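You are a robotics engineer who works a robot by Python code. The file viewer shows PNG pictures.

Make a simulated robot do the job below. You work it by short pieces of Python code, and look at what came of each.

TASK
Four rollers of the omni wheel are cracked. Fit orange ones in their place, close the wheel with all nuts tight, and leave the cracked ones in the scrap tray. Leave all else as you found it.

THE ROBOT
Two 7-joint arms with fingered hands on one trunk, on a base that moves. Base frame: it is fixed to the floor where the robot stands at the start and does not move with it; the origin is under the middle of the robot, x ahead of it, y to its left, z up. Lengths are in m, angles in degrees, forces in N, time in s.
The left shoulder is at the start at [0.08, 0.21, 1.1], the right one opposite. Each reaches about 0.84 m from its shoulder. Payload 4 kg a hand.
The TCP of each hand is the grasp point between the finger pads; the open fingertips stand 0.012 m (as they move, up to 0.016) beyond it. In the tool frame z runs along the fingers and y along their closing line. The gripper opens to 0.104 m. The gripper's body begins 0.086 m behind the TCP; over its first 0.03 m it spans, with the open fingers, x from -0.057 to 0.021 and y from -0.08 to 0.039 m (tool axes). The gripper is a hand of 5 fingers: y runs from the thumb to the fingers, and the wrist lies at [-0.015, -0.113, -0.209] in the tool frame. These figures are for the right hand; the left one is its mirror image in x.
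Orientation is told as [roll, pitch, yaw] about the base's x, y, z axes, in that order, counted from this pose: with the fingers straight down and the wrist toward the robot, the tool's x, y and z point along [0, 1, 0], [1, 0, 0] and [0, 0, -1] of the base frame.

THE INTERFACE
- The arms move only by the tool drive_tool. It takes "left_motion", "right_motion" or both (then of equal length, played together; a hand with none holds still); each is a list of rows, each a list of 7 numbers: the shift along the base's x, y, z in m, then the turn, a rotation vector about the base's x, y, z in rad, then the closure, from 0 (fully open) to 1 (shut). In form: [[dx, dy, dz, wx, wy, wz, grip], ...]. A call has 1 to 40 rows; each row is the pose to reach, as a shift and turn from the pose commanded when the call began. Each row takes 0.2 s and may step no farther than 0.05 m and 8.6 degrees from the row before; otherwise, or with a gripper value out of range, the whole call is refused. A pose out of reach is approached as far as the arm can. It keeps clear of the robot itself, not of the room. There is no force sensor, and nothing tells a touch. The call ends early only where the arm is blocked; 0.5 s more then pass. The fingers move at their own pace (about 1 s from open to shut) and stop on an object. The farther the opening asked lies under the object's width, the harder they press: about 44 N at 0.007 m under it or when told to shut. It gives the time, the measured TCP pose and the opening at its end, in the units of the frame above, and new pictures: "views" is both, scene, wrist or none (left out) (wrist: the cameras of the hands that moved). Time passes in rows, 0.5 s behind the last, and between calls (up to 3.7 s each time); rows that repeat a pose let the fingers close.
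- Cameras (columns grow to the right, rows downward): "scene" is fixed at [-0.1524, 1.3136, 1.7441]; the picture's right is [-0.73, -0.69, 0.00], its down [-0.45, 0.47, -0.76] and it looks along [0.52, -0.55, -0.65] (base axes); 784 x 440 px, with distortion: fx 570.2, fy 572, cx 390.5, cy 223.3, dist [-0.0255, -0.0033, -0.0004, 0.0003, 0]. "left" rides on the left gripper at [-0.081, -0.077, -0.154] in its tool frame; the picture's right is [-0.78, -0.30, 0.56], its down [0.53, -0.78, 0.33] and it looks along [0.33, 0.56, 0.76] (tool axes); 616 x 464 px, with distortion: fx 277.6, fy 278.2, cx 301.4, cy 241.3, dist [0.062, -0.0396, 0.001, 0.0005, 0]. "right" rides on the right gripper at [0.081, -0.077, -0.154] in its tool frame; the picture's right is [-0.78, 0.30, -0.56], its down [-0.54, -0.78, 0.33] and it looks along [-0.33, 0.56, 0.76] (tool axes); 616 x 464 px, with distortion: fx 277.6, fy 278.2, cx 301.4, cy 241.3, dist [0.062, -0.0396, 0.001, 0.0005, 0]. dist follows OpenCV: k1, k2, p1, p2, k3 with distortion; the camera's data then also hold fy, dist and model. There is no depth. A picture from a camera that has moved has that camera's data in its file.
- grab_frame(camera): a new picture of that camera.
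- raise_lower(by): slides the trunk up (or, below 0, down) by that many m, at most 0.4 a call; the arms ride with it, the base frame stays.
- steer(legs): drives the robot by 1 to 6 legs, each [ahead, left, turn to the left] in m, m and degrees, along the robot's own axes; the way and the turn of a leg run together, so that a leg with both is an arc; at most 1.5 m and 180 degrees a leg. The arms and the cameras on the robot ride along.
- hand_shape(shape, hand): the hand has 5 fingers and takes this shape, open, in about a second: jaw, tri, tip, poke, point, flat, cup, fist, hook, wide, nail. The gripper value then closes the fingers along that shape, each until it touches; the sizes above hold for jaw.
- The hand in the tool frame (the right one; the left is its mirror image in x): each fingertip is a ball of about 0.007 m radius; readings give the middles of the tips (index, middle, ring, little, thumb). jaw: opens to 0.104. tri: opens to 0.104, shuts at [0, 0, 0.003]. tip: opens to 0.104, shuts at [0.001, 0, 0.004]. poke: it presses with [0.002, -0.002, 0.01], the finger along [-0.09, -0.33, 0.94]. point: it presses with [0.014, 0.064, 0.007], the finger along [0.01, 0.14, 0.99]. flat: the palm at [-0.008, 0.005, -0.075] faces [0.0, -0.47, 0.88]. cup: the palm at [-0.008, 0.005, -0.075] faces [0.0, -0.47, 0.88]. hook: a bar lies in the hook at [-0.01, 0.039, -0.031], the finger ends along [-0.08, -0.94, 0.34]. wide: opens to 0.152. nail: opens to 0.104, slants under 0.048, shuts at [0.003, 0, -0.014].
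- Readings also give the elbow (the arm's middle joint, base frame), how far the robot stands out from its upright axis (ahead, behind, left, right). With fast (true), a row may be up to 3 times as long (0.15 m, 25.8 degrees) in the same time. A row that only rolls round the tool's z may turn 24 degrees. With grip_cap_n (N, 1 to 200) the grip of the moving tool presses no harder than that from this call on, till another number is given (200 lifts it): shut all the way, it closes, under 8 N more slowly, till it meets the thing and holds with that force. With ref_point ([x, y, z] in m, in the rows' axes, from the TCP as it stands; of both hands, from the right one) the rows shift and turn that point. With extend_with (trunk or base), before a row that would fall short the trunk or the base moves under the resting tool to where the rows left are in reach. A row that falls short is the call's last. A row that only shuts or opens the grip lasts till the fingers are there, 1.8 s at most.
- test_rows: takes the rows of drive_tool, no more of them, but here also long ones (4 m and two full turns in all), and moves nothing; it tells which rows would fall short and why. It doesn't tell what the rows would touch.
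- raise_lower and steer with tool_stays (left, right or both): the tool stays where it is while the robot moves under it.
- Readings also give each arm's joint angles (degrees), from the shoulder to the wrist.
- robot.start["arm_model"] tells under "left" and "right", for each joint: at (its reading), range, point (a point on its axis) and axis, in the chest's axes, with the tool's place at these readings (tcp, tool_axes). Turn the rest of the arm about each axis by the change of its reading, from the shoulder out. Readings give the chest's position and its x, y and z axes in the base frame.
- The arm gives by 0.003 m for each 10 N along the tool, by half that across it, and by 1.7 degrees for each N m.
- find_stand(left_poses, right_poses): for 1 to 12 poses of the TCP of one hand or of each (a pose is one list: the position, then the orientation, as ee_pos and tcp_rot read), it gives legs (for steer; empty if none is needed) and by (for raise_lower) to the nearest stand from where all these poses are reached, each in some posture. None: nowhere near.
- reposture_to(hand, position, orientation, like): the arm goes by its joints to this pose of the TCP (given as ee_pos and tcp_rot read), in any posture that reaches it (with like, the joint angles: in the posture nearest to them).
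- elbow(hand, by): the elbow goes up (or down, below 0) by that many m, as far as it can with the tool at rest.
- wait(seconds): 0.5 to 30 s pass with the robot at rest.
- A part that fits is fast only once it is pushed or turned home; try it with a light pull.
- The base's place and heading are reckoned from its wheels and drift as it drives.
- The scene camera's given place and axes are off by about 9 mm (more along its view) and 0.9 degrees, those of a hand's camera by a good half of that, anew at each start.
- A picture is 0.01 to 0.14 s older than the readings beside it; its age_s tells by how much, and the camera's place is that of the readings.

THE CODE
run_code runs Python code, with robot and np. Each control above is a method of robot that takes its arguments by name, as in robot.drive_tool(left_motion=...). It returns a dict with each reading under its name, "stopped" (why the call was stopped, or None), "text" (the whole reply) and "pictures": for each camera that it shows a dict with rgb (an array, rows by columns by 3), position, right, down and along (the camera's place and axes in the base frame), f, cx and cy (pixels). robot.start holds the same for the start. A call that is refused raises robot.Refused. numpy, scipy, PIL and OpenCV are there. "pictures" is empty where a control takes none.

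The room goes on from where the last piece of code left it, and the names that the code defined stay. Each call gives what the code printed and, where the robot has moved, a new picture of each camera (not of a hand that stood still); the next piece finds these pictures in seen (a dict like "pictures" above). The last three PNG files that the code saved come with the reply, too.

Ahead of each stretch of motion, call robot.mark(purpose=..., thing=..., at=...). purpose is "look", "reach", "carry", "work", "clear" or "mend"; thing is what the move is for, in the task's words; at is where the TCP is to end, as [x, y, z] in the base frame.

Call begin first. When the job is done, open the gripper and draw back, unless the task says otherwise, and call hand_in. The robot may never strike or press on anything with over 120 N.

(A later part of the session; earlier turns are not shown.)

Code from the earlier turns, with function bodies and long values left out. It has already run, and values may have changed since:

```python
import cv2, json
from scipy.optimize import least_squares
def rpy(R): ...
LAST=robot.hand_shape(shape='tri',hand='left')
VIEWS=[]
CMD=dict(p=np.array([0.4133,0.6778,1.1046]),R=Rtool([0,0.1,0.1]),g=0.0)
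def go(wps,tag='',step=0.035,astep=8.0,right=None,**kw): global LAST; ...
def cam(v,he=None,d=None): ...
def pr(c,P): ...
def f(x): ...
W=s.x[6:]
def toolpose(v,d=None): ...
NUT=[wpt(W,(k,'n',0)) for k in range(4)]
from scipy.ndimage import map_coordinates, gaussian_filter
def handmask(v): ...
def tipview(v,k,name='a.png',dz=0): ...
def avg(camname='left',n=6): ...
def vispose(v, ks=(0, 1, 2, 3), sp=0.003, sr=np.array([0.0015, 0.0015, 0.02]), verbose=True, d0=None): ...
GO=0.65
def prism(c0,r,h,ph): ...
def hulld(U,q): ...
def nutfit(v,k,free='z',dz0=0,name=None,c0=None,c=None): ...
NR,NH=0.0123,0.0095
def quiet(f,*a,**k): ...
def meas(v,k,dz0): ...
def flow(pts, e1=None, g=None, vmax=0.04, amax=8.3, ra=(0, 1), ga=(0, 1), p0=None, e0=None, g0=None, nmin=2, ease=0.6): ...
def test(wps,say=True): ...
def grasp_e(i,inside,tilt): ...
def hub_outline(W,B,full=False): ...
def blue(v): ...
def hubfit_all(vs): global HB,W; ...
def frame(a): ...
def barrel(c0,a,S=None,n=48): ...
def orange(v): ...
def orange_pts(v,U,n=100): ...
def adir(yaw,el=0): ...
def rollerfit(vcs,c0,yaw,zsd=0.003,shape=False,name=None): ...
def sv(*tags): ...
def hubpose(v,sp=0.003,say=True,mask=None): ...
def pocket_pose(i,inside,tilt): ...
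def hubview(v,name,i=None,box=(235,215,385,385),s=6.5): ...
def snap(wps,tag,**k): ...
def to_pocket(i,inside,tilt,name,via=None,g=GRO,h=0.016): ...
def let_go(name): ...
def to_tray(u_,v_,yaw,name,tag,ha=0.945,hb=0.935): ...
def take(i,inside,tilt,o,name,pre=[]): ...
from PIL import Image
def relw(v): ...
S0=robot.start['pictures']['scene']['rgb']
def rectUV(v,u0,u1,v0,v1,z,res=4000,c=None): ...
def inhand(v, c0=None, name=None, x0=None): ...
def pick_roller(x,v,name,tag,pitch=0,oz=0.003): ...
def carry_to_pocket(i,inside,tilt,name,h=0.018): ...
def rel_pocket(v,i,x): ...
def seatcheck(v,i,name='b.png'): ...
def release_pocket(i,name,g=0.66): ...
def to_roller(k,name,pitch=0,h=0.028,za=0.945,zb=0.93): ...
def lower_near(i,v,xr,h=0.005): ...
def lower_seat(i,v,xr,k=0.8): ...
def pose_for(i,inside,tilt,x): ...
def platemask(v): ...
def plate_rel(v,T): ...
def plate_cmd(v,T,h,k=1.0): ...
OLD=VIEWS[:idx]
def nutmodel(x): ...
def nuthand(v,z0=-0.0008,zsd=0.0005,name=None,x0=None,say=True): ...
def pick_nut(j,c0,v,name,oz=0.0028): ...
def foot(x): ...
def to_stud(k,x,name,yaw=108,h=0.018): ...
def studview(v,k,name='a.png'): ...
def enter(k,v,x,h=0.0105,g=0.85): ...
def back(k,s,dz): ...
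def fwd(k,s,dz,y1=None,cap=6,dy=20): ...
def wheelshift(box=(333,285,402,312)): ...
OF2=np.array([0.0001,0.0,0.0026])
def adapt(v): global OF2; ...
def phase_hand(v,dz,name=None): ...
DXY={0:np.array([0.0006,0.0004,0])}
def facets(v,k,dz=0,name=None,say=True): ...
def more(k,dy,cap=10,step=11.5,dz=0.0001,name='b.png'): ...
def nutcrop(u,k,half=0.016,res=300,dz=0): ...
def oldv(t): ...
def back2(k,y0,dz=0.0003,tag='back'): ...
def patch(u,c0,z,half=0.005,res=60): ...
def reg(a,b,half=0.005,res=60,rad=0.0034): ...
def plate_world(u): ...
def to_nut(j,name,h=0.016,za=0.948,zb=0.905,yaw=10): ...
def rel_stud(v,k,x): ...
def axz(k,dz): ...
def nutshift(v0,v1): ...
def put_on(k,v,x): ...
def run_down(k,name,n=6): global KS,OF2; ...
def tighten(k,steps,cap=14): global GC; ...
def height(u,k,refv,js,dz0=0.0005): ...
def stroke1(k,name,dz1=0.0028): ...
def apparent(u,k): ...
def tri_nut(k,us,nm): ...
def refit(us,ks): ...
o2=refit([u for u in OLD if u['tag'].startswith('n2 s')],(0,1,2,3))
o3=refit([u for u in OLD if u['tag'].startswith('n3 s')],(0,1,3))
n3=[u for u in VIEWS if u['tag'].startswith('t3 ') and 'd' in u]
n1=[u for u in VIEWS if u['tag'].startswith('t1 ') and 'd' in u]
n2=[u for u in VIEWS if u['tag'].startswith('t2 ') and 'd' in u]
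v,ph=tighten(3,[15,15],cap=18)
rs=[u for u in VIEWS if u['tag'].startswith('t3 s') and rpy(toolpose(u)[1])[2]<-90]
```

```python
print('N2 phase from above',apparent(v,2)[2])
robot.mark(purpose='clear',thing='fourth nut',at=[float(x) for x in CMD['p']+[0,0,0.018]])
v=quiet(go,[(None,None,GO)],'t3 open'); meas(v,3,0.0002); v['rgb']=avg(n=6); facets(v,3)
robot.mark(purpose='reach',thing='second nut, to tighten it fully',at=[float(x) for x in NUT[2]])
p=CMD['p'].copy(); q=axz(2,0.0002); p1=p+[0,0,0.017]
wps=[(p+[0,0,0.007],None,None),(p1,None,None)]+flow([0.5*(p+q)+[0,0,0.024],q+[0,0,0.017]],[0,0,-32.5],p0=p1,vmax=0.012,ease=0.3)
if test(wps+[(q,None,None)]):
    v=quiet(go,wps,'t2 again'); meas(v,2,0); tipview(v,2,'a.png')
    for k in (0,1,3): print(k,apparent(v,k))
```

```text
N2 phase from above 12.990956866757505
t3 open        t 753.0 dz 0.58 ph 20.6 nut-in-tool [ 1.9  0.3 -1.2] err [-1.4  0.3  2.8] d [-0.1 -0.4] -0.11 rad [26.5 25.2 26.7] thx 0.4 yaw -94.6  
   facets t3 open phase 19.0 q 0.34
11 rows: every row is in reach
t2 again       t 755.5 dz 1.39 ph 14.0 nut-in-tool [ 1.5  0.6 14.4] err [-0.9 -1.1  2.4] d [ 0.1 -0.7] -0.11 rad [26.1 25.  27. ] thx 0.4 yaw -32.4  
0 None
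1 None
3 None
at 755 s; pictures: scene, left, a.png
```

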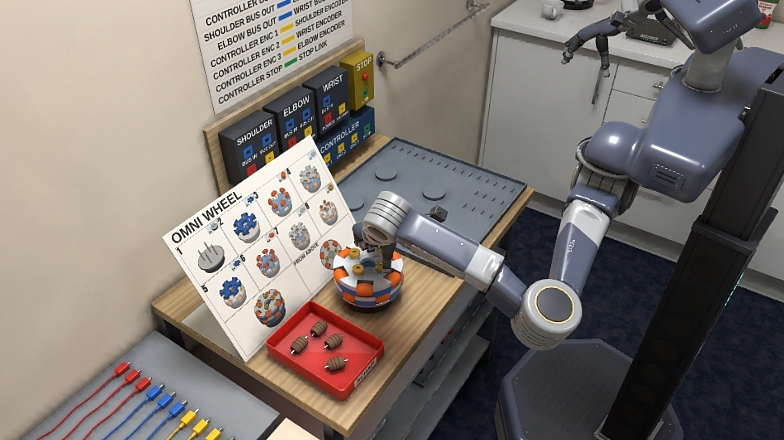

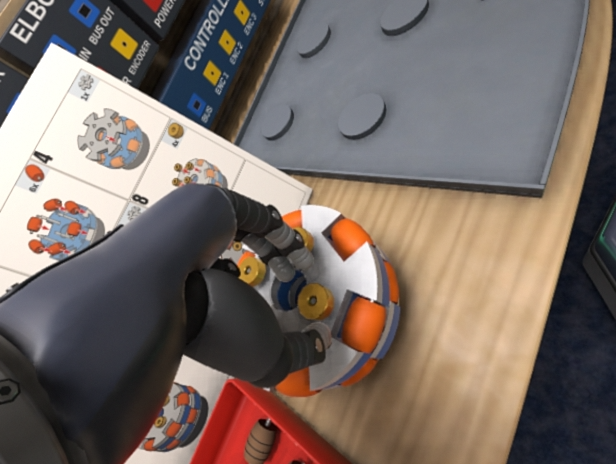

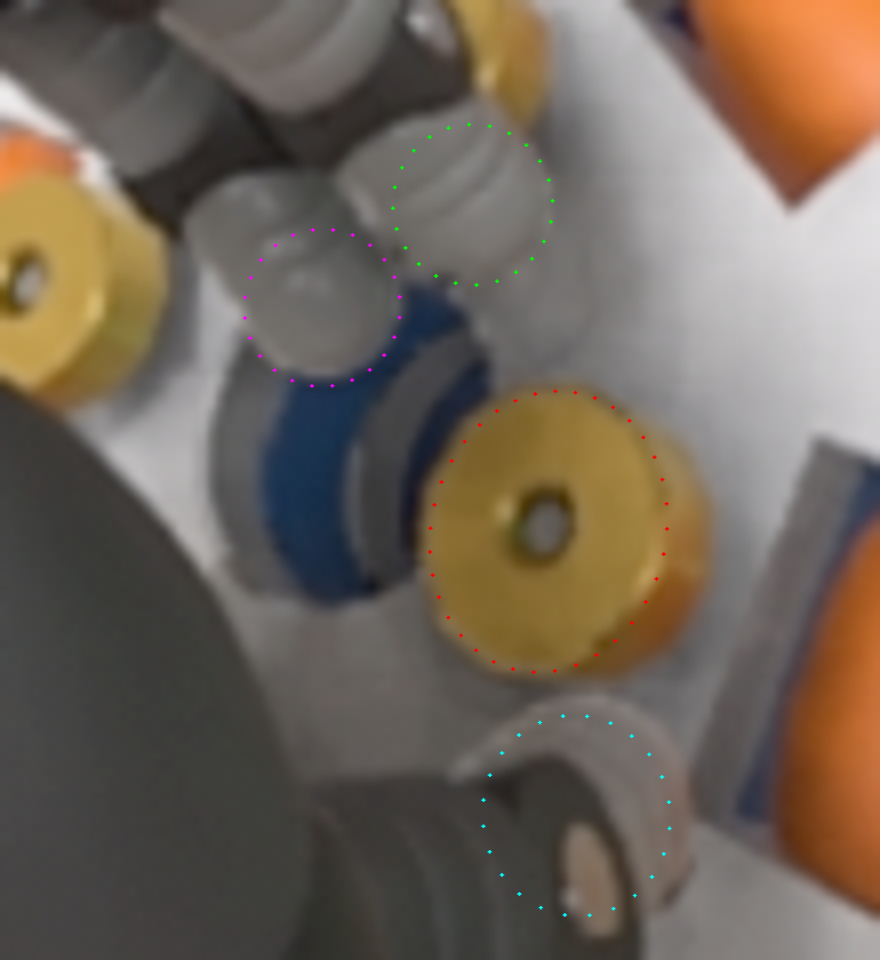

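```python
print(CMD)
print(OF2, NUT, W, GO)
print(axz(2,0.0003))
```

```text
{'p': array([0.4493, 0.7037, 0.9237]), 'R': array([[ 0.5373,  0.8434,  0.    ],
       [ 0.8434, -0.5373,  0.    ],
       [ 0.    ,  0.    , -1.    ]]), 'g': 0.65}
[ 0.0008 -0.0003  0.003 ] [array([0.5213, 0.7156, 0.9103]), array([0.4795, 0.7454, 0.9103]), array([0.4497, 0.7035, 0.9103]), array([0.4915, 0.6738, 0.9103])] [0.4858 0.71   0.8959 0.1618 0.0503 0.0728 0.0172 0.0363 0.1665 0.9103] 0.65
[0.4493 0.7037 0.9068]
at 755 s; pictures: none, as the robot has not moved
```

```python
a=avg(n=3).round().astype(np.uint8); Image.fromarray(a).resize((1232,928),Image.LANCZOS).save('a.png')
s=avg('scene',4).round().astype(np.uint8); Image.fromarray(s).resize((1568,880),Image.LANCZOS).save('b.png')
print(DXY)
```

```text
{0: array([ 0.0003, -0.0004,  0.    ]), 1: array([ 0.0008, -0.0004,  0.    ]), 2: array([ 0.0006, -0.0002,  0.    ]), 3: array([ 0.0003, -0.0002,  0.    ])}
at 755 s; pictures: a.png, b.png
```

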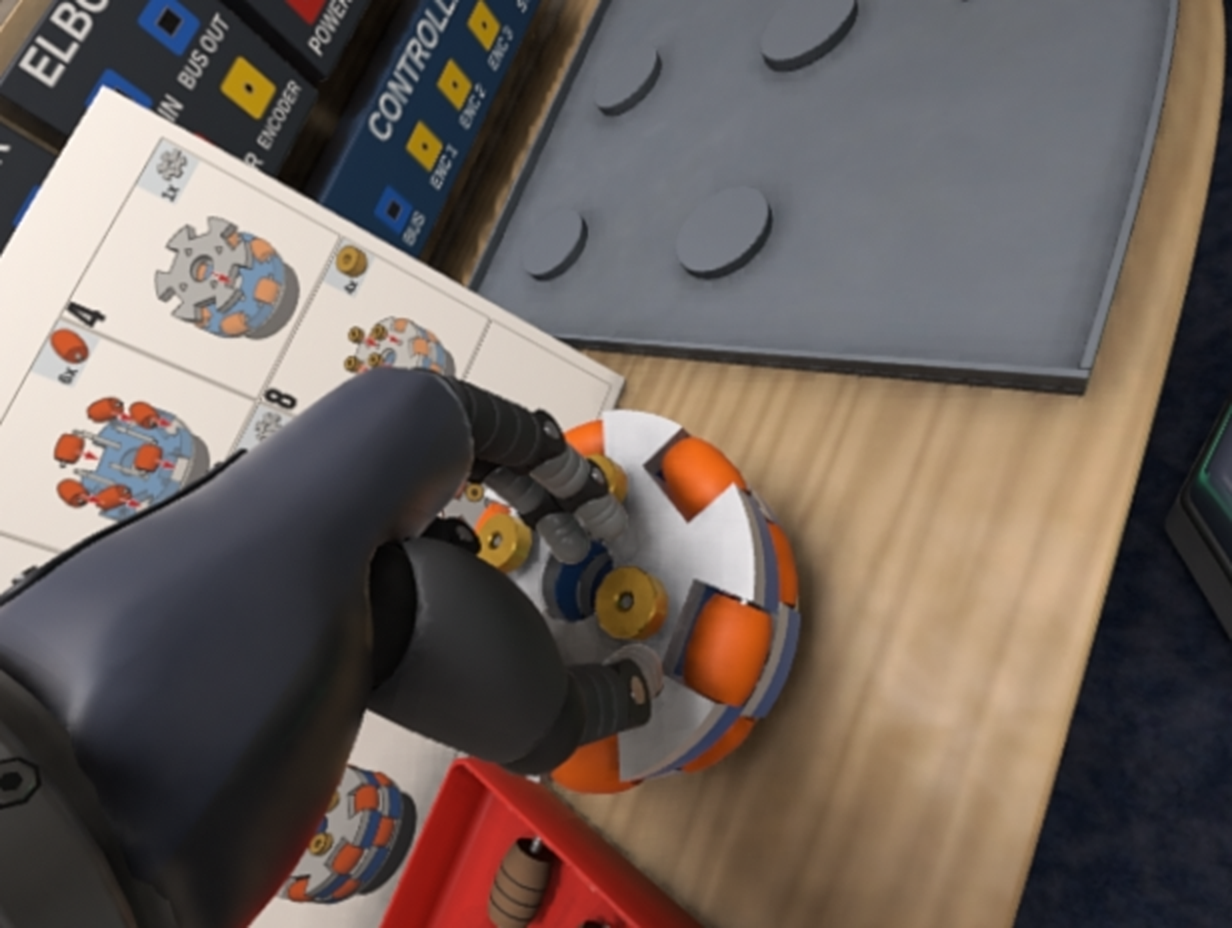

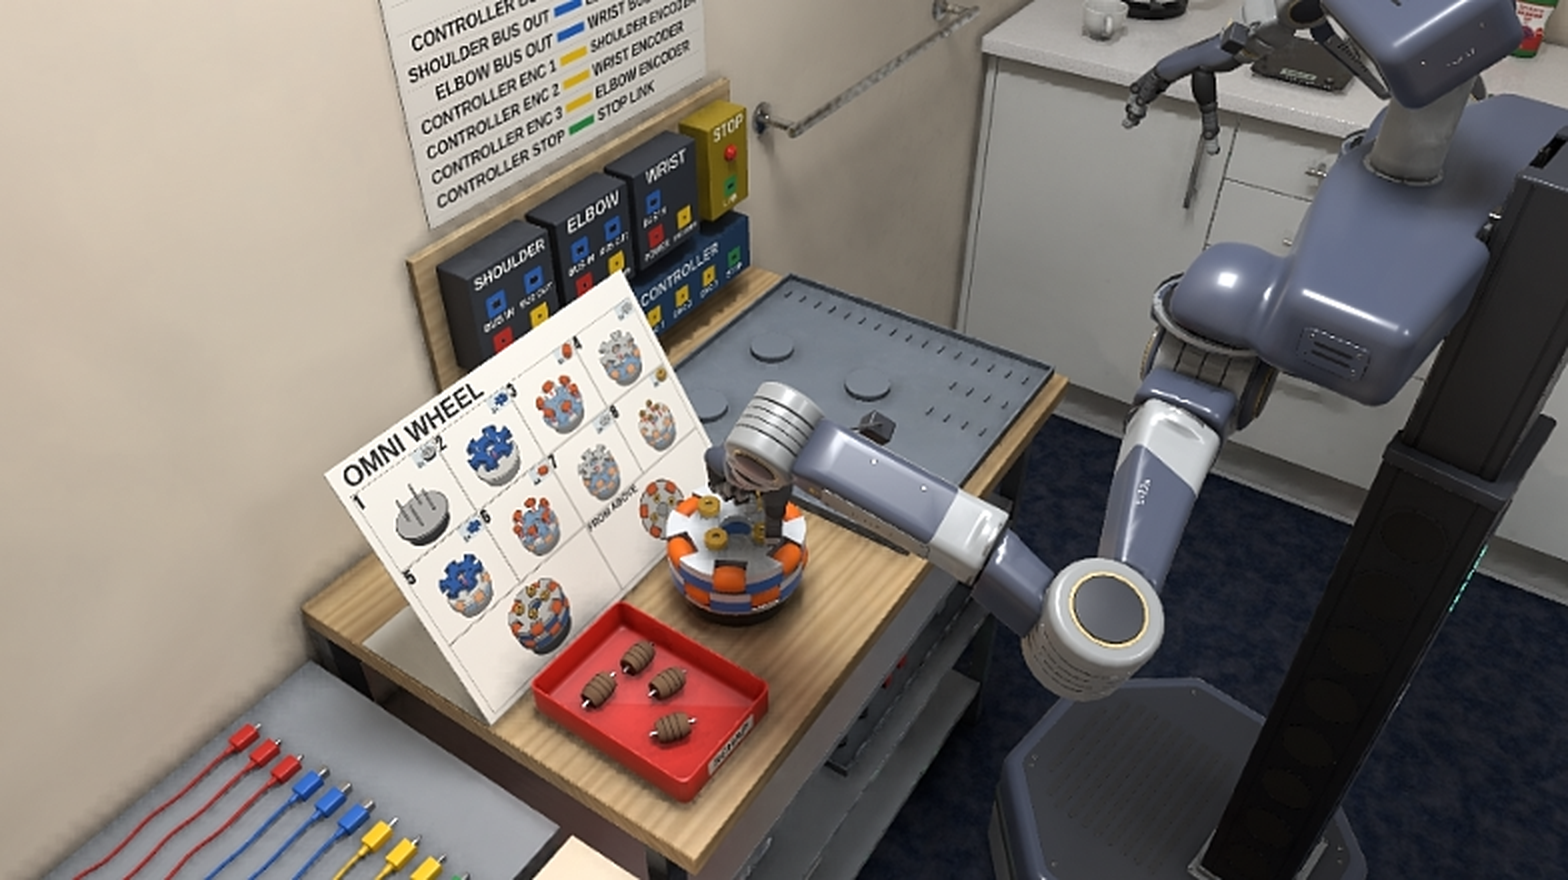

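```python
OF2=np.array([-0.0005,-0.0007,0.0025])
tgt=axz(2,0.0003)
robot.mark(purpose='reach',thing='second nut, to tighten it fully',at=[float(x) for x in tgt])
v=quiet(go,[(tgt,None,GO,0.009)],'t2 down2'); meas(v,2,0.0003); adapt(v); facets(v,2); tipview(v,2,'b.png'); print(OF2, CMD['p'])
```

```text
t2 down2       t 756.1 dz 1.09 ph 15.0 nut-in-tool [-0.3  0.1 -0.1] err [-0.8 -0.3  4. ] d [ 0.5 -0.8] -0.11 rad [26.  27.1 26.5] thx 0.4 yaw -32.5  
   facets t2 down2 phase 15.7 q 0.28
[-0.0006 -0.0006  0.003 ] [0.4506 0.7041 0.9073]
at 756 s; pictures: scene, left, b.png
```

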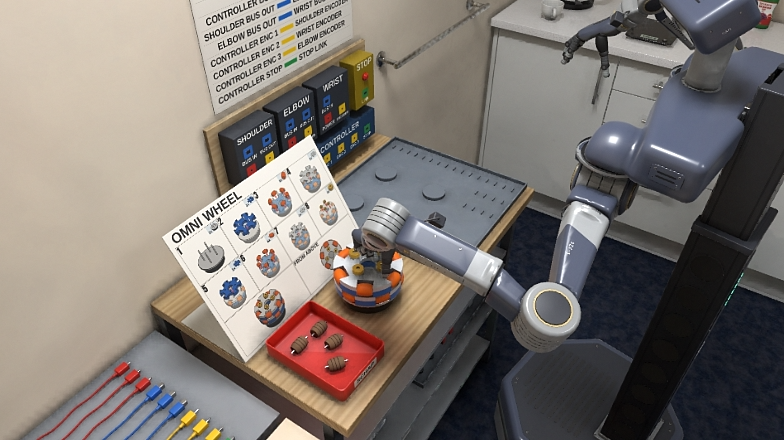

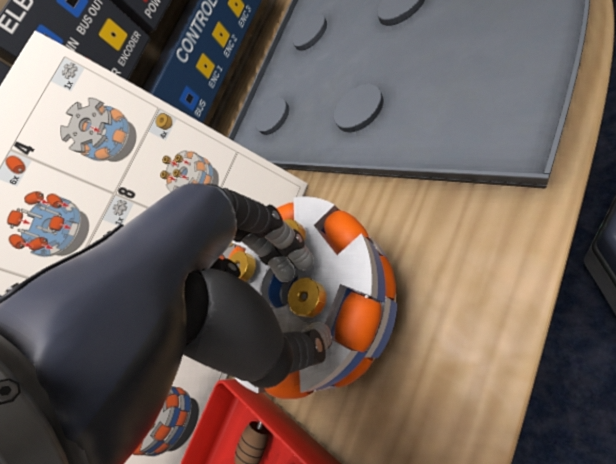

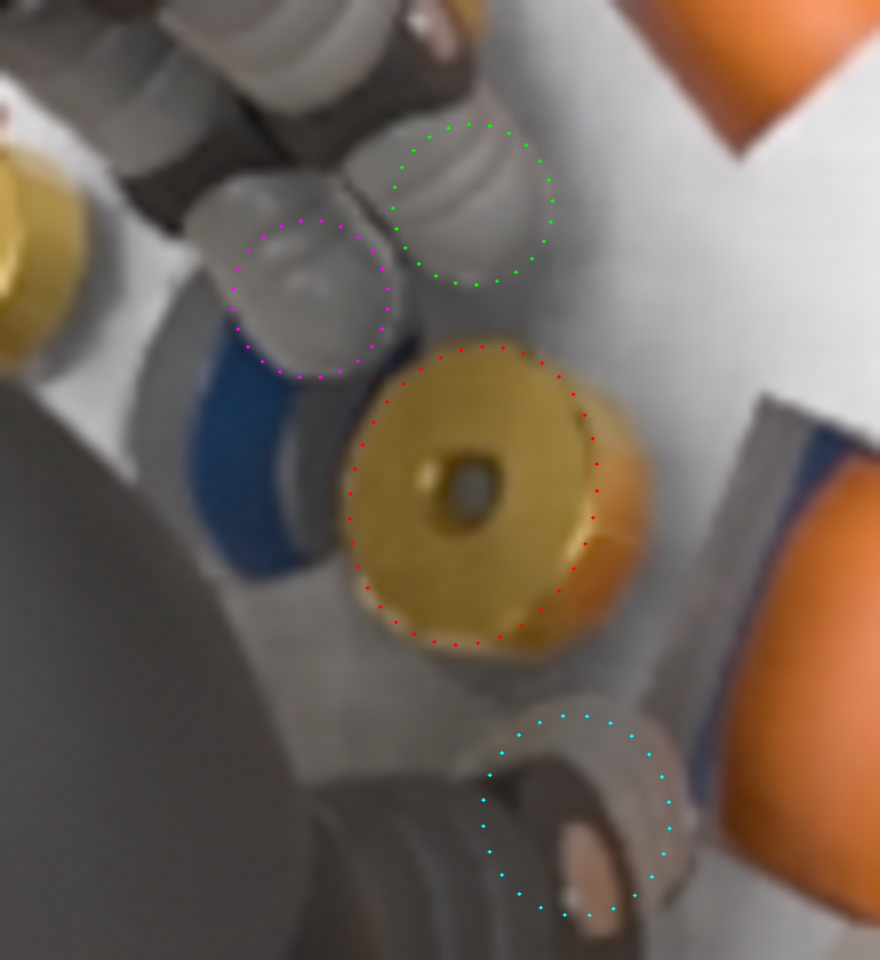

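```python
robot.mark(purpose='work',thing='second nut, turn it tight',at=[float(x) for x in axz(2,0.0004)])
v,ph=tighten(2,[45],cap=17)
```

```text
t2 s7          t 758.6 dz 1.05 ph  7.7 nut-in-tool [-0.6  2.  -1.8] err [-1.   1.7  2.6] d [ 1.2 -0.1] 0.23 rad [16.5 16.1 17.4] thx -3.5 yaw -77.0  
   facets t2 s7 phase 15.8 q 0.56
wheel shift px (1 px ~ 2.2 mm) [array([-0.01,  0.22]), array([0.32, 0.18])]
   w 0.0215 [[-9.1, 16.2, 3.2], [9.7, 14.5, 2.9], [-3.5, -15.1, 2.2]]
at 759 s; pictures: scene, left, b.png, a.png
```

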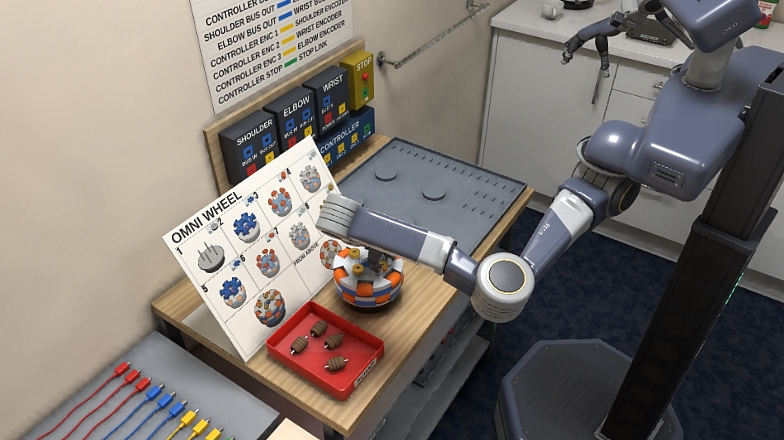

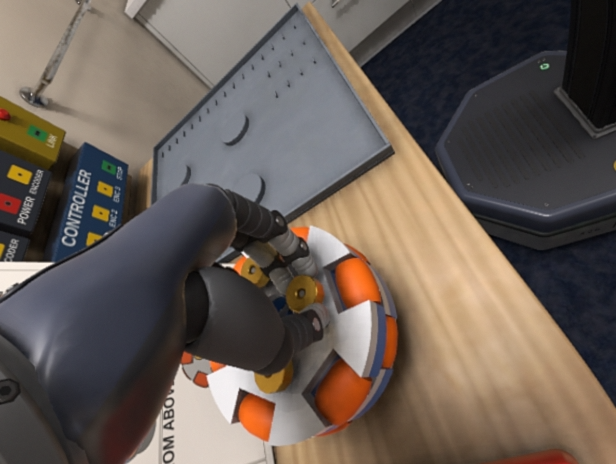

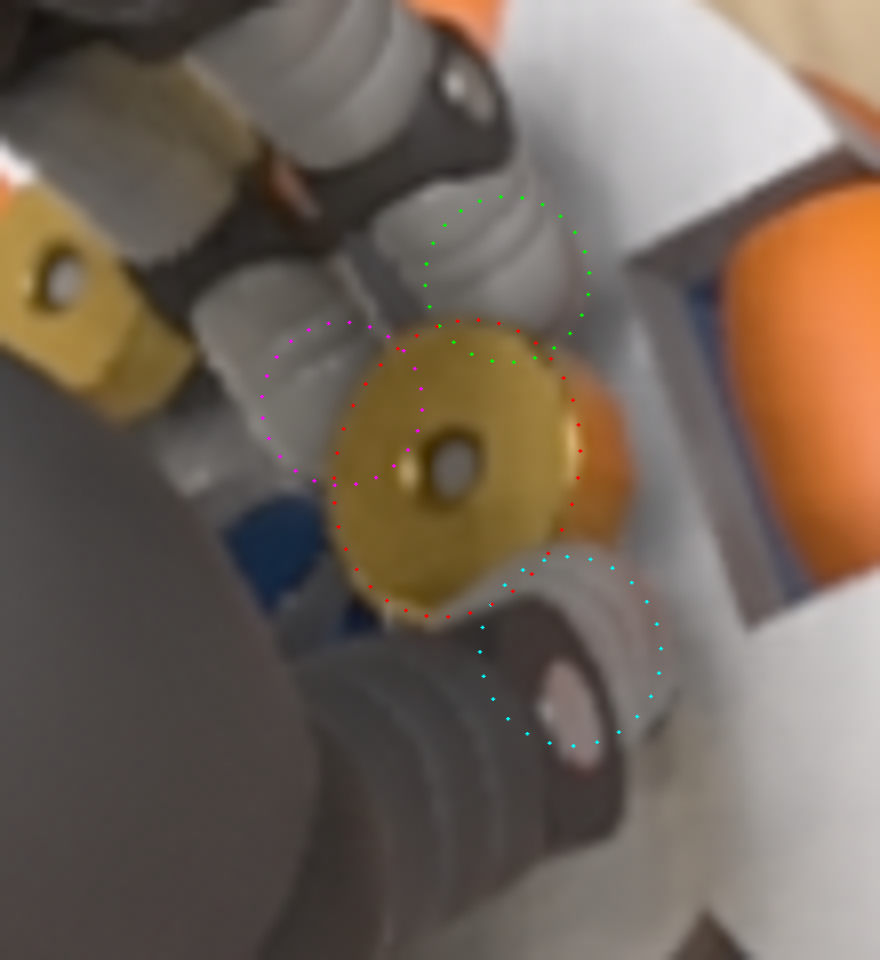

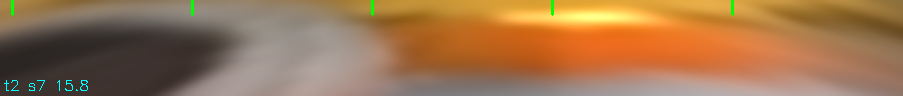

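```python
v,ph=tighten(2,[15],cap=17)
```

```text
t2 s7          t 759.4 dz 0.79 ph 23.7 nut-in-tool [ 0.   1.9 -1.5] err [-1.   1.5  2.7] d [0.5 0.1] 0.87 rad [16.9 15.9 17.8] thx -1.2 yaw -91.8  
   facets t2 s7 phase 5.1 q 0.59
wheel shift px (1 px ~ 2.2 mm) [array([-0.11,  0.17]), array([0.05, 0.25])]
   w 0.0216 [[-9.1, 16.2, 3.2], [9.7, 14.5, 2.9], [-1.2, -15.8, 1.9]]
at 759 s; pictures: scene, left, b.png, a.png
```

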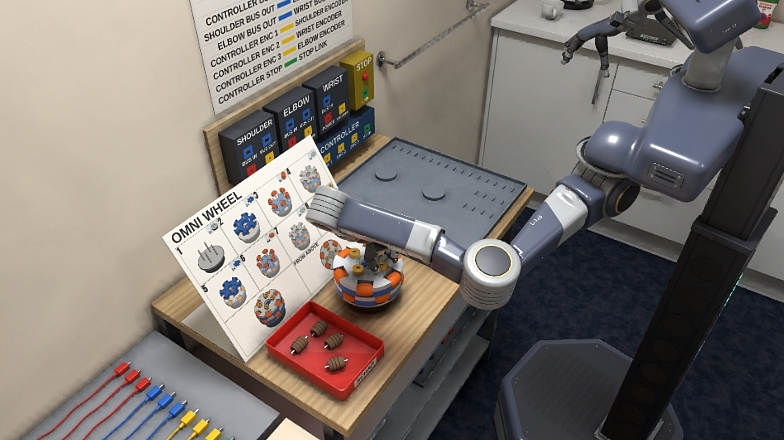

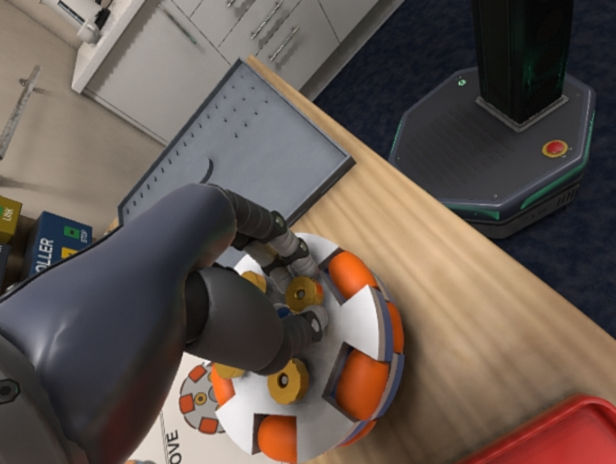

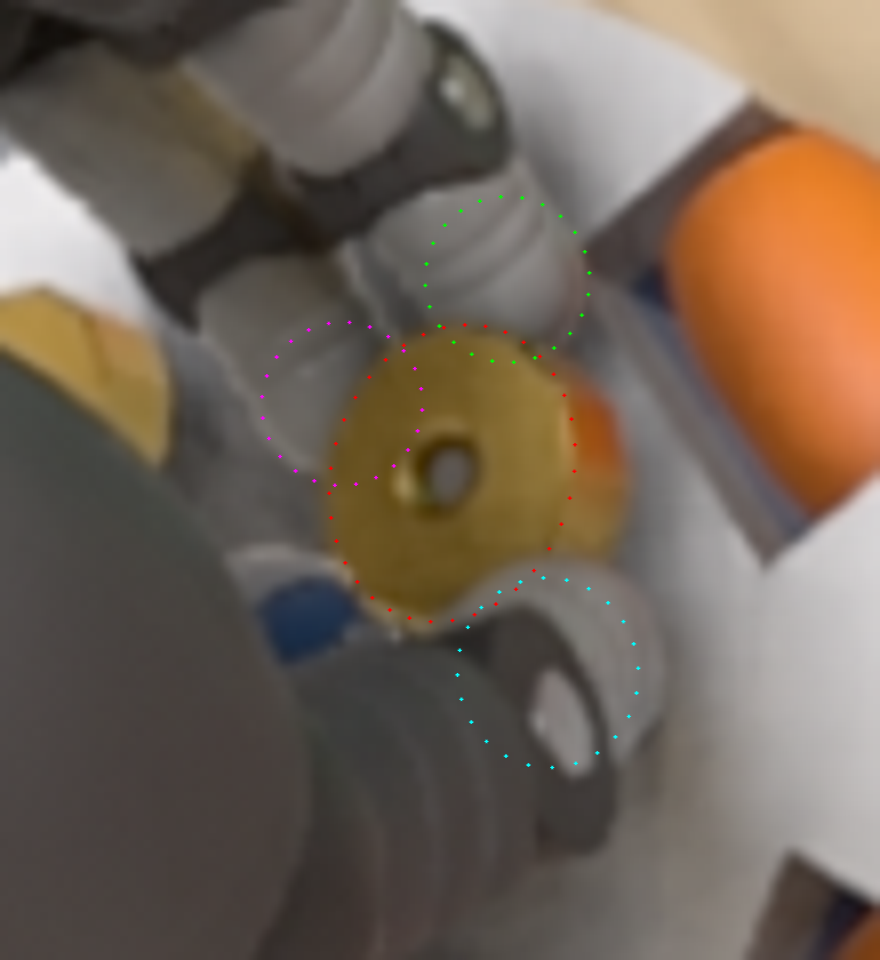

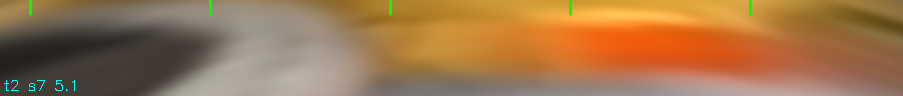

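```python
print(type(VIEWS), len(VIEWS))
L=VIEWS if isinstance(VIEWS,list) else list(VIEWS.values())
print(L[-1].keys())
for i,u in enumerate(L):
    try:
        p,R=toolpose(u)
    except Exception as e:
        continue
    if np.linalg.norm(p[:2]-NUT[2][:2])<0.012 and p[2]<0.95:
        print(i,u['tag'],round(u['t'],1),(p-NUT[2]).round(4),np.round(rpy(R),0),u.get('w'))
```

```text
<class 'list'> 273
dict_keys(['position', 'right', 'down', 'along', 'f', 'cx', 'cy', 'fy', 'dist', 'model', 'age_s', 'rgb', 'tag', 'p', 'R', 'w', 'tips', 'q', 't', 'Rm', 'd', 'edge', 'ks'])
4 a3 9.4 [-0.0008  0.005   0.0166] [ -0.  -0. -90.] 0.0442
5 n2 open 10.5 [ 0.0014  0.002  -0.0016] [ -0.  -0. -90.] 0.0326
6 n2 open again 10.5 [ 0.0022  0.0026 -0.0035] [ -0.  -0. -90.] 0.0326
7 n2 30 12.4 [0.0043 0.0048 0.0008] [  0.   0. -60.] 0.0012
8 n2 reopen 14.1 [-0.0001  0.0045 -0.0012] [ -0.  -0. -60.] 0.0345
9 again 14.1 [ 0.0009  0.0047 -0.0035] [ -0.  -0. -60.] 0.0345
10 n2 up3 14.7 [-0.0004  0.0029  0.0019] [ -0.  -0. -60.] 0.0356
11 n2 close10 16.3 [ 0.0028 -0.0018  0.0005] [ -0.  -0. -60.] 0.0191
12 n2 turn 17.6 [ 0.0039 -0.     -0.0015] [  0.   0. -30.] 0.0093
13 n2 turn2 19.3 [ 0.0019  0.0052 -0.0006] [ 0. -0. 30.] 0.0023
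14 n2 open3 21.9 [0.004  0.     0.0005] [-0. -0. 29.] 0.0341
15 n2 close84 23.7 [-0.0011  0.001  -0.0019] [-0.  0. 30.] 0.0155
16 n2 turn3 26.3 [ 0.0022  0.0003 -0.0012] [  0.  -0. 134.] 0.0115
17 n2 back1 30.5 [0.0006 0.0022 0.0005] [ -0.  -0. -91.] 0.0355
18 n2 c6 31.8 [ 0.0014  0.0022 -0.0005] [ -0.  -0. -91.] 0.0197
19 n2 c6 15 32.7 [ 0.0007  0.0021 -0.0003] [ -0.   0. -76.] 0.019
20 n2 s2 36.2 [0.0021 0.0012 0.0007] [ -0.  -0. 134.] 0.0191
21 n2 pull 36.9 [0.002  0.0013 0.0016] [  0.  -0. 134.] 0.0191
22 n2 s3 back 41.0 [0.0009 0.0006 0.0004] [  0.  -0. -90.] 0.0374
23 n2 s3 45.3 [0.0022 0.0012 0.0027] [ -0.  -0. 134.] 0.0177
24 n2 s4 back 49.4 [0.0011 0.0009 0.0016] [  0.  -0. -91.] 0.0366
25 n2 s4 53.6 [0.0018 0.0013 0.0037] [ -0.  -0. 129.] 0.0182
26 n2 s5 back 57.5 [0.0009 0.0013 0.0017] [  -0.   -0. -100.] 0.0372
27 n2 s5 62.2 [0.0013 0.0005 0.0037] [ -0.   0. 124.] 0.02
28 n2 s6 back 66.0 [0.0013 0.0006 0.0017] [   0.   -0. -100.] 0.0373
29 n2 s6 70.4 [0.0021 0.0015 0.0047] [ -0.   0. 124.] 0.0192
30 n2 s7 back 74.3 [0.0005 0.0015 0.0028] [  -0.   -0. -100.] 0.0358
31 n2 s7 78.3 [0.0018 0.0014 0.0053] [ -0.  -0. 125.] 0.019
32 n2 s8 back 82.4 [0.0006 0.0017 0.0049] [  -0.    0. -100.] 0.0357
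33 n2 s8 86.4 [0.0016 0.0008 0.0067] [ -0.  -0. 125.] 0.0188
34 n2 lifted 87.9 [0.0016 0.0003 0.0291] [ -0.  -0. 125.] 0.0188
196 s2 over 546.2 [ 0.0001 -0.0015  0.0175] [ -0.  -0. 108.] 0.0188
197 s2 enter 547.3 [-0.0004 -0.0011  0.0099] [ -0.  -0. 108.] 0.0188
198 s2 down 548.4 [ 0.0001 -0.0008  0.0029] [ -0.   0. 108.] 0.0193
199 t2 s1 551.4 [-0.      0.0006  0.0024] [  0.  -1. -95.] 0.0184
200 t2 s2 back 555.2 [ 0.0011 -0.0007  0.0029] [ -0.  -0. 120.] 0.0357
201 t2 s2 558.8 [-0.0004  0.0009  0.0019] [  0.  -0. -95.] 0.0206
202 t2 s3 back 562.6 [ 0.0005 -0.0008  0.0024] [ -0.   0. 120.] 0.0366
203 t2 s3 566.3 [-0.0002  0.0004  0.0015] [  0.  -0. -95.] 0.0178
204 t2 s4 back 570.0 [ 0.0008 -0.0005  0.0013] [ -0.  -0. 120.] 0.037
205 t2 s4 573.7 [-0.      0.0003  0.0009] [ -0.  -0. -95.] 0.0194
206 t2 s5 back 577.4 [ 0.0002 -0.0003  0.0007] [ -0.  -0. 120.] 0.0364
207 t2 s5 581.0 [-0.0002  0.0003  0.    ] [  0.  -0. -95.] 0.0202
208 t2 s6 back 585.4 [-0.     -0.0008  0.    ] [  0.   0. 120.] 0.0362
209 t2 s6 589.0 [ 0.0002  0.0004 -0.0009] [  0.  -0. -95.] 0.02
210 t2 s7 back 593.1 [ 0.0006 -0.001  -0.001 ] [ -0.  -0. 120.] 0.0364
211 t2 s7 597.0 [-0.0009  0.0007 -0.0006] [ -0.  -0. -95.] 0.0198
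212 t2 back 600.7 [ 0.0008 -0.001   0.0001] [ -0.  -0. 120.] 0.0366
213 t2 s7 603.1 [-0.0004 -0.0012 -0.0002] [ 0. -0. 76.] 0.0185
214 t2 s7 603.9 [-0.001  -0.0003 -0.0003] [ 0. -0. 60.] 0.0185
215 t2 s7 604.9 [-0.0012 -0.0002 -0.0003] [-0.  0. 38.] 0.0184
216 t2 s7 605.8 [-0.0009 -0.     -0.0004] [-0.  0. 24.] 0.0183
217 t2 open 607.3 [-0.0003 -0.0009 -0.0008] [-0.  0. 23.] 0.0366
269 t2 again 755.5 [-0.0012 -0.0009  0.0158] [ -0.   0. -32.] 0.0381
270 t2 down2 756.1 [0.0001 0.0003 0.001 ] [ -0.   0. -33.] 0.038
271 t2 s7 758.6 [ 0.0001  0.0021 -0.0008] [ -0.  -0. -77.] 0.0215
272 t2 s7 759.4 [ 0.      0.0019 -0.0008] [ -0.  -0. -91.] 0.0216
at 759 s; pictures: none, as the robot has not moved
```

```python
def orth(u,c0,z,half=0.035,n=560):
    c=cam(u); g=np.linspace(half,-half,n); X,Y=np.meshgrid(g,g,indexing='ij'); P=np.c_[c0[0]+X.ravel(),c0[1]+Y.ravel(),np.full(X.size,z)]
    q=pr(c,P); a=np.asarray(u['rgb'],float)
    return np.clip(np.stack([map_coordinates(a[...,j],[q[:,1],q[:,0]],order=3,mode='nearest').reshape(n,n) for j in range(3)],-1),0,255).astype(np.uint8)
ims=[]
for i in (4,6,272):
    u=VIEWS[i]; im=orth(u,NUT[2],NUT[2][2],0.03,500).copy(); cv2.putText(im,u['tag'],(5,20),0,0.7,(0,255,255),2); ims.append(im)
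    print(i,(cam(u)['position']-NUT[2]).round(4))
Image.fromarray(np.hstack(ims)).save('a.png')
ims=[]
for i in (4,6,272):
    u=VIEWS[i]; q=pr(cam(u),NUT[2][None])[0]; x,y=int(round(q[0])),int(round(q[1]))
    ims.append(cv2.resize(np.asarray(u['rgb']).clip(0,255).astype(np.uint8)[y-30:y+30,x-30:x+30],None,fx=8,fy=8,interpolation=cv2.INTER_CUBIC))
Image.fromarray(np.hstack(ims)).save('b.png')
```

```text
4 [-0.0785  0.0776  0.1669]
6 [-0.0748  0.0757  0.1469]
272 [-0.0763  0.0763  0.1494]
at 759 s; pictures: a.png, b.png
```

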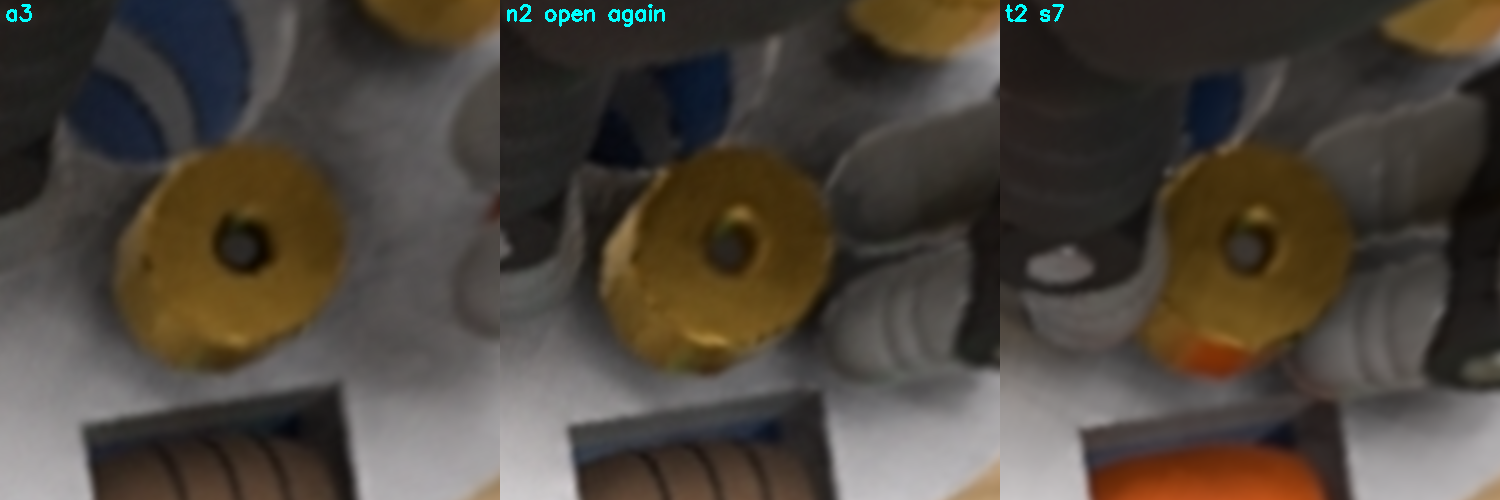

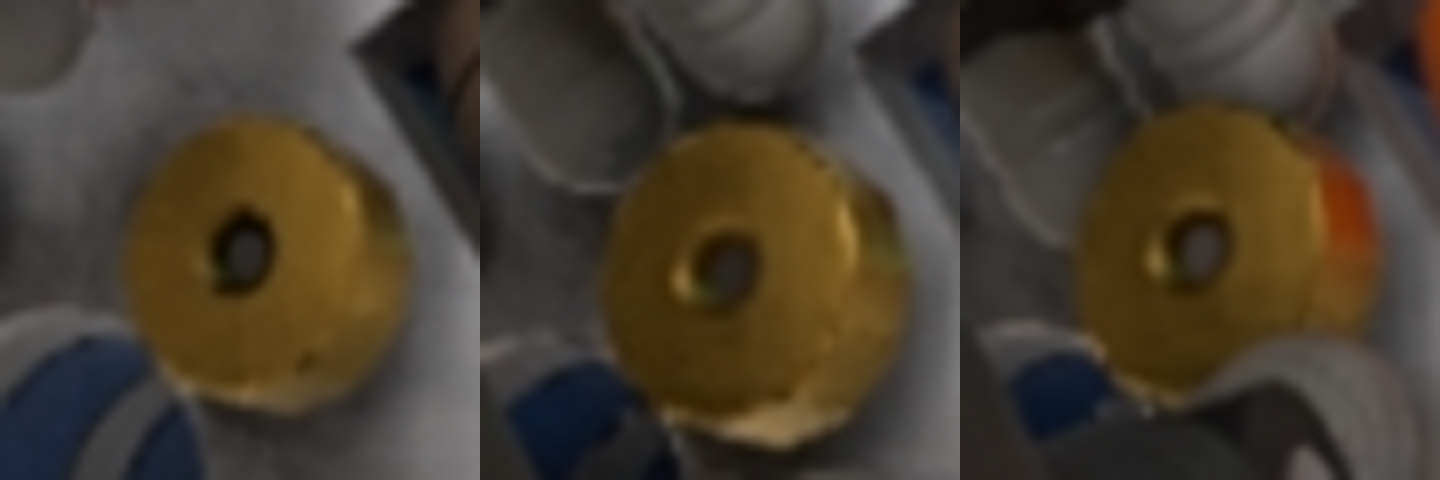

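```python
p0=CMD['p'].copy(); end=np.array([0.34,0.60,1.06])
up=[(p0+[0,0,0.008],None,GO),(p0+[0,0,0.026],None,GO)]
w=[(None,None,GO)]+up+flow([p0+[-0.02,-0.012,0.075],end],[0,0,-50],g=0.0,vmax=0.04,ra=(0.15,1),ga=(0.25,1),p0=p0+[0,0,0.026],g0=GO,ease=0.4)
print(len(w)); print(test(w))
```

```text
10
10 rows: every row is in reach
True
at 759 s; pictures: scene
```

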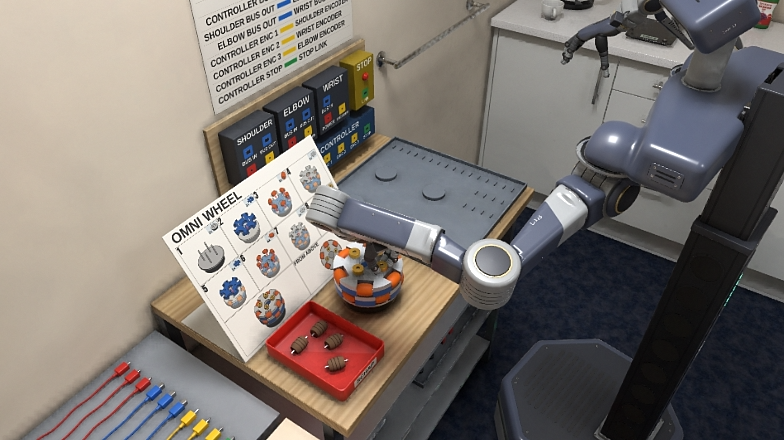

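```python
robot.mark(purpose='clear',thing='omni wheel, closed with all nuts tight',at=[float(x) for x in end])
v=go(w,'final')
a=avg(n=5).round().astype(np.uint8); Image.fromarray(a).resize((1232,928),Image.LANCZOS).save('a.png')
s=avg('scene',6).round().astype(np.uint8)
S=np.asarray(S0['rgb'] if isinstance(S0,dict) else S0).clip(0,255).astype(np.uint8)
Image.fromarray(np.vstack([cv2.resize(x[120:440,120:560],None,fx=2.6,fy=2.6,interpolation=cv2.INTER_CUBIC) for x in (S,s)])).save('b.png')
Image.fromarray(np.hstack([cv2.resize(x[225:325,315:425],None,fx=7,fy=7,interpolation=cv2.INTER_CUBIC) for x in (S,s)])).save('c.png')
print(LAST['text'])
```

```text
t 762.7 pos [0.3371, 0.6003, 1.0614] rot [-0.1, 0.1, -49.6] w 0.0963 q [107.0, 83.5, -51.8, 106.2, 123.2, -101.6, -38.4] elb [0.0387, 0.7104, 1.0854] stop None
   rows 10 err mm [-2.9  0.3  1.4] deg [0.01 0.14 0.4 ]
time: 762.7
left_ee_pos: [0.3371, 0.6003, 1.0614]
left_tcp_rot: [-0.1, 0.1, -49.6]
left_grip_width: 0.0963
left_shape: tri
left_fingertips: [[-0.0089, 0.0547, 0.0037], [0.0084, 0.0591, 0.0043], [0.0243, -0.0073, -0.0556], [0.0366, -0.008, -0.0617], [0.0005, -0.0588, 0.002]]
left_joint angles: [107.0, 83.5, -51.8, 106.2, 123.2, -101.6, -38.4]
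left_elbow: [0.0387, 0.7104, 1.0854]
right_ee_pos: [0.4372, -0.05, 1.1002]
right_tcp_rot: [0.0, 0.1, 0.0]
right_grip_width: 0.1036
right_shape: jaw
right_fingertips: [[0.0058, 0.058, 0.0027], [-0.0103, 0.0586, 0.0036], [-0.0274, 0.0589, -0.0001], [-0.0438, 0.0568, -0.0187], [0.0003, -0.0586, 0.002]]
right_joint angles: [78.1, 96.5, -44.6, 119.8, 93.0, -99.1, 43.4]
right_elbow: [0.19, -0.2839, 1.1522]
left joints allow a turn about the tool's z of: [60.0, -110.0]
trunk travel left (down, up): [-0.507, 0.333]
robot x, y, heading: [0.0605, 0.219, 0.1]
stands out: [0.452, 0.27, 0.549, 0.573]
chest position: [0.0611, 0.2211, 1.1328]
chest axes: [[1.0, 0.0016, -0.0008], [-0.0016, 1.0, -0.0004], [0.0008, 0.0004, 1.0]]
at 764 s; pictures: scene, left, a.png, b.png, c.png
```

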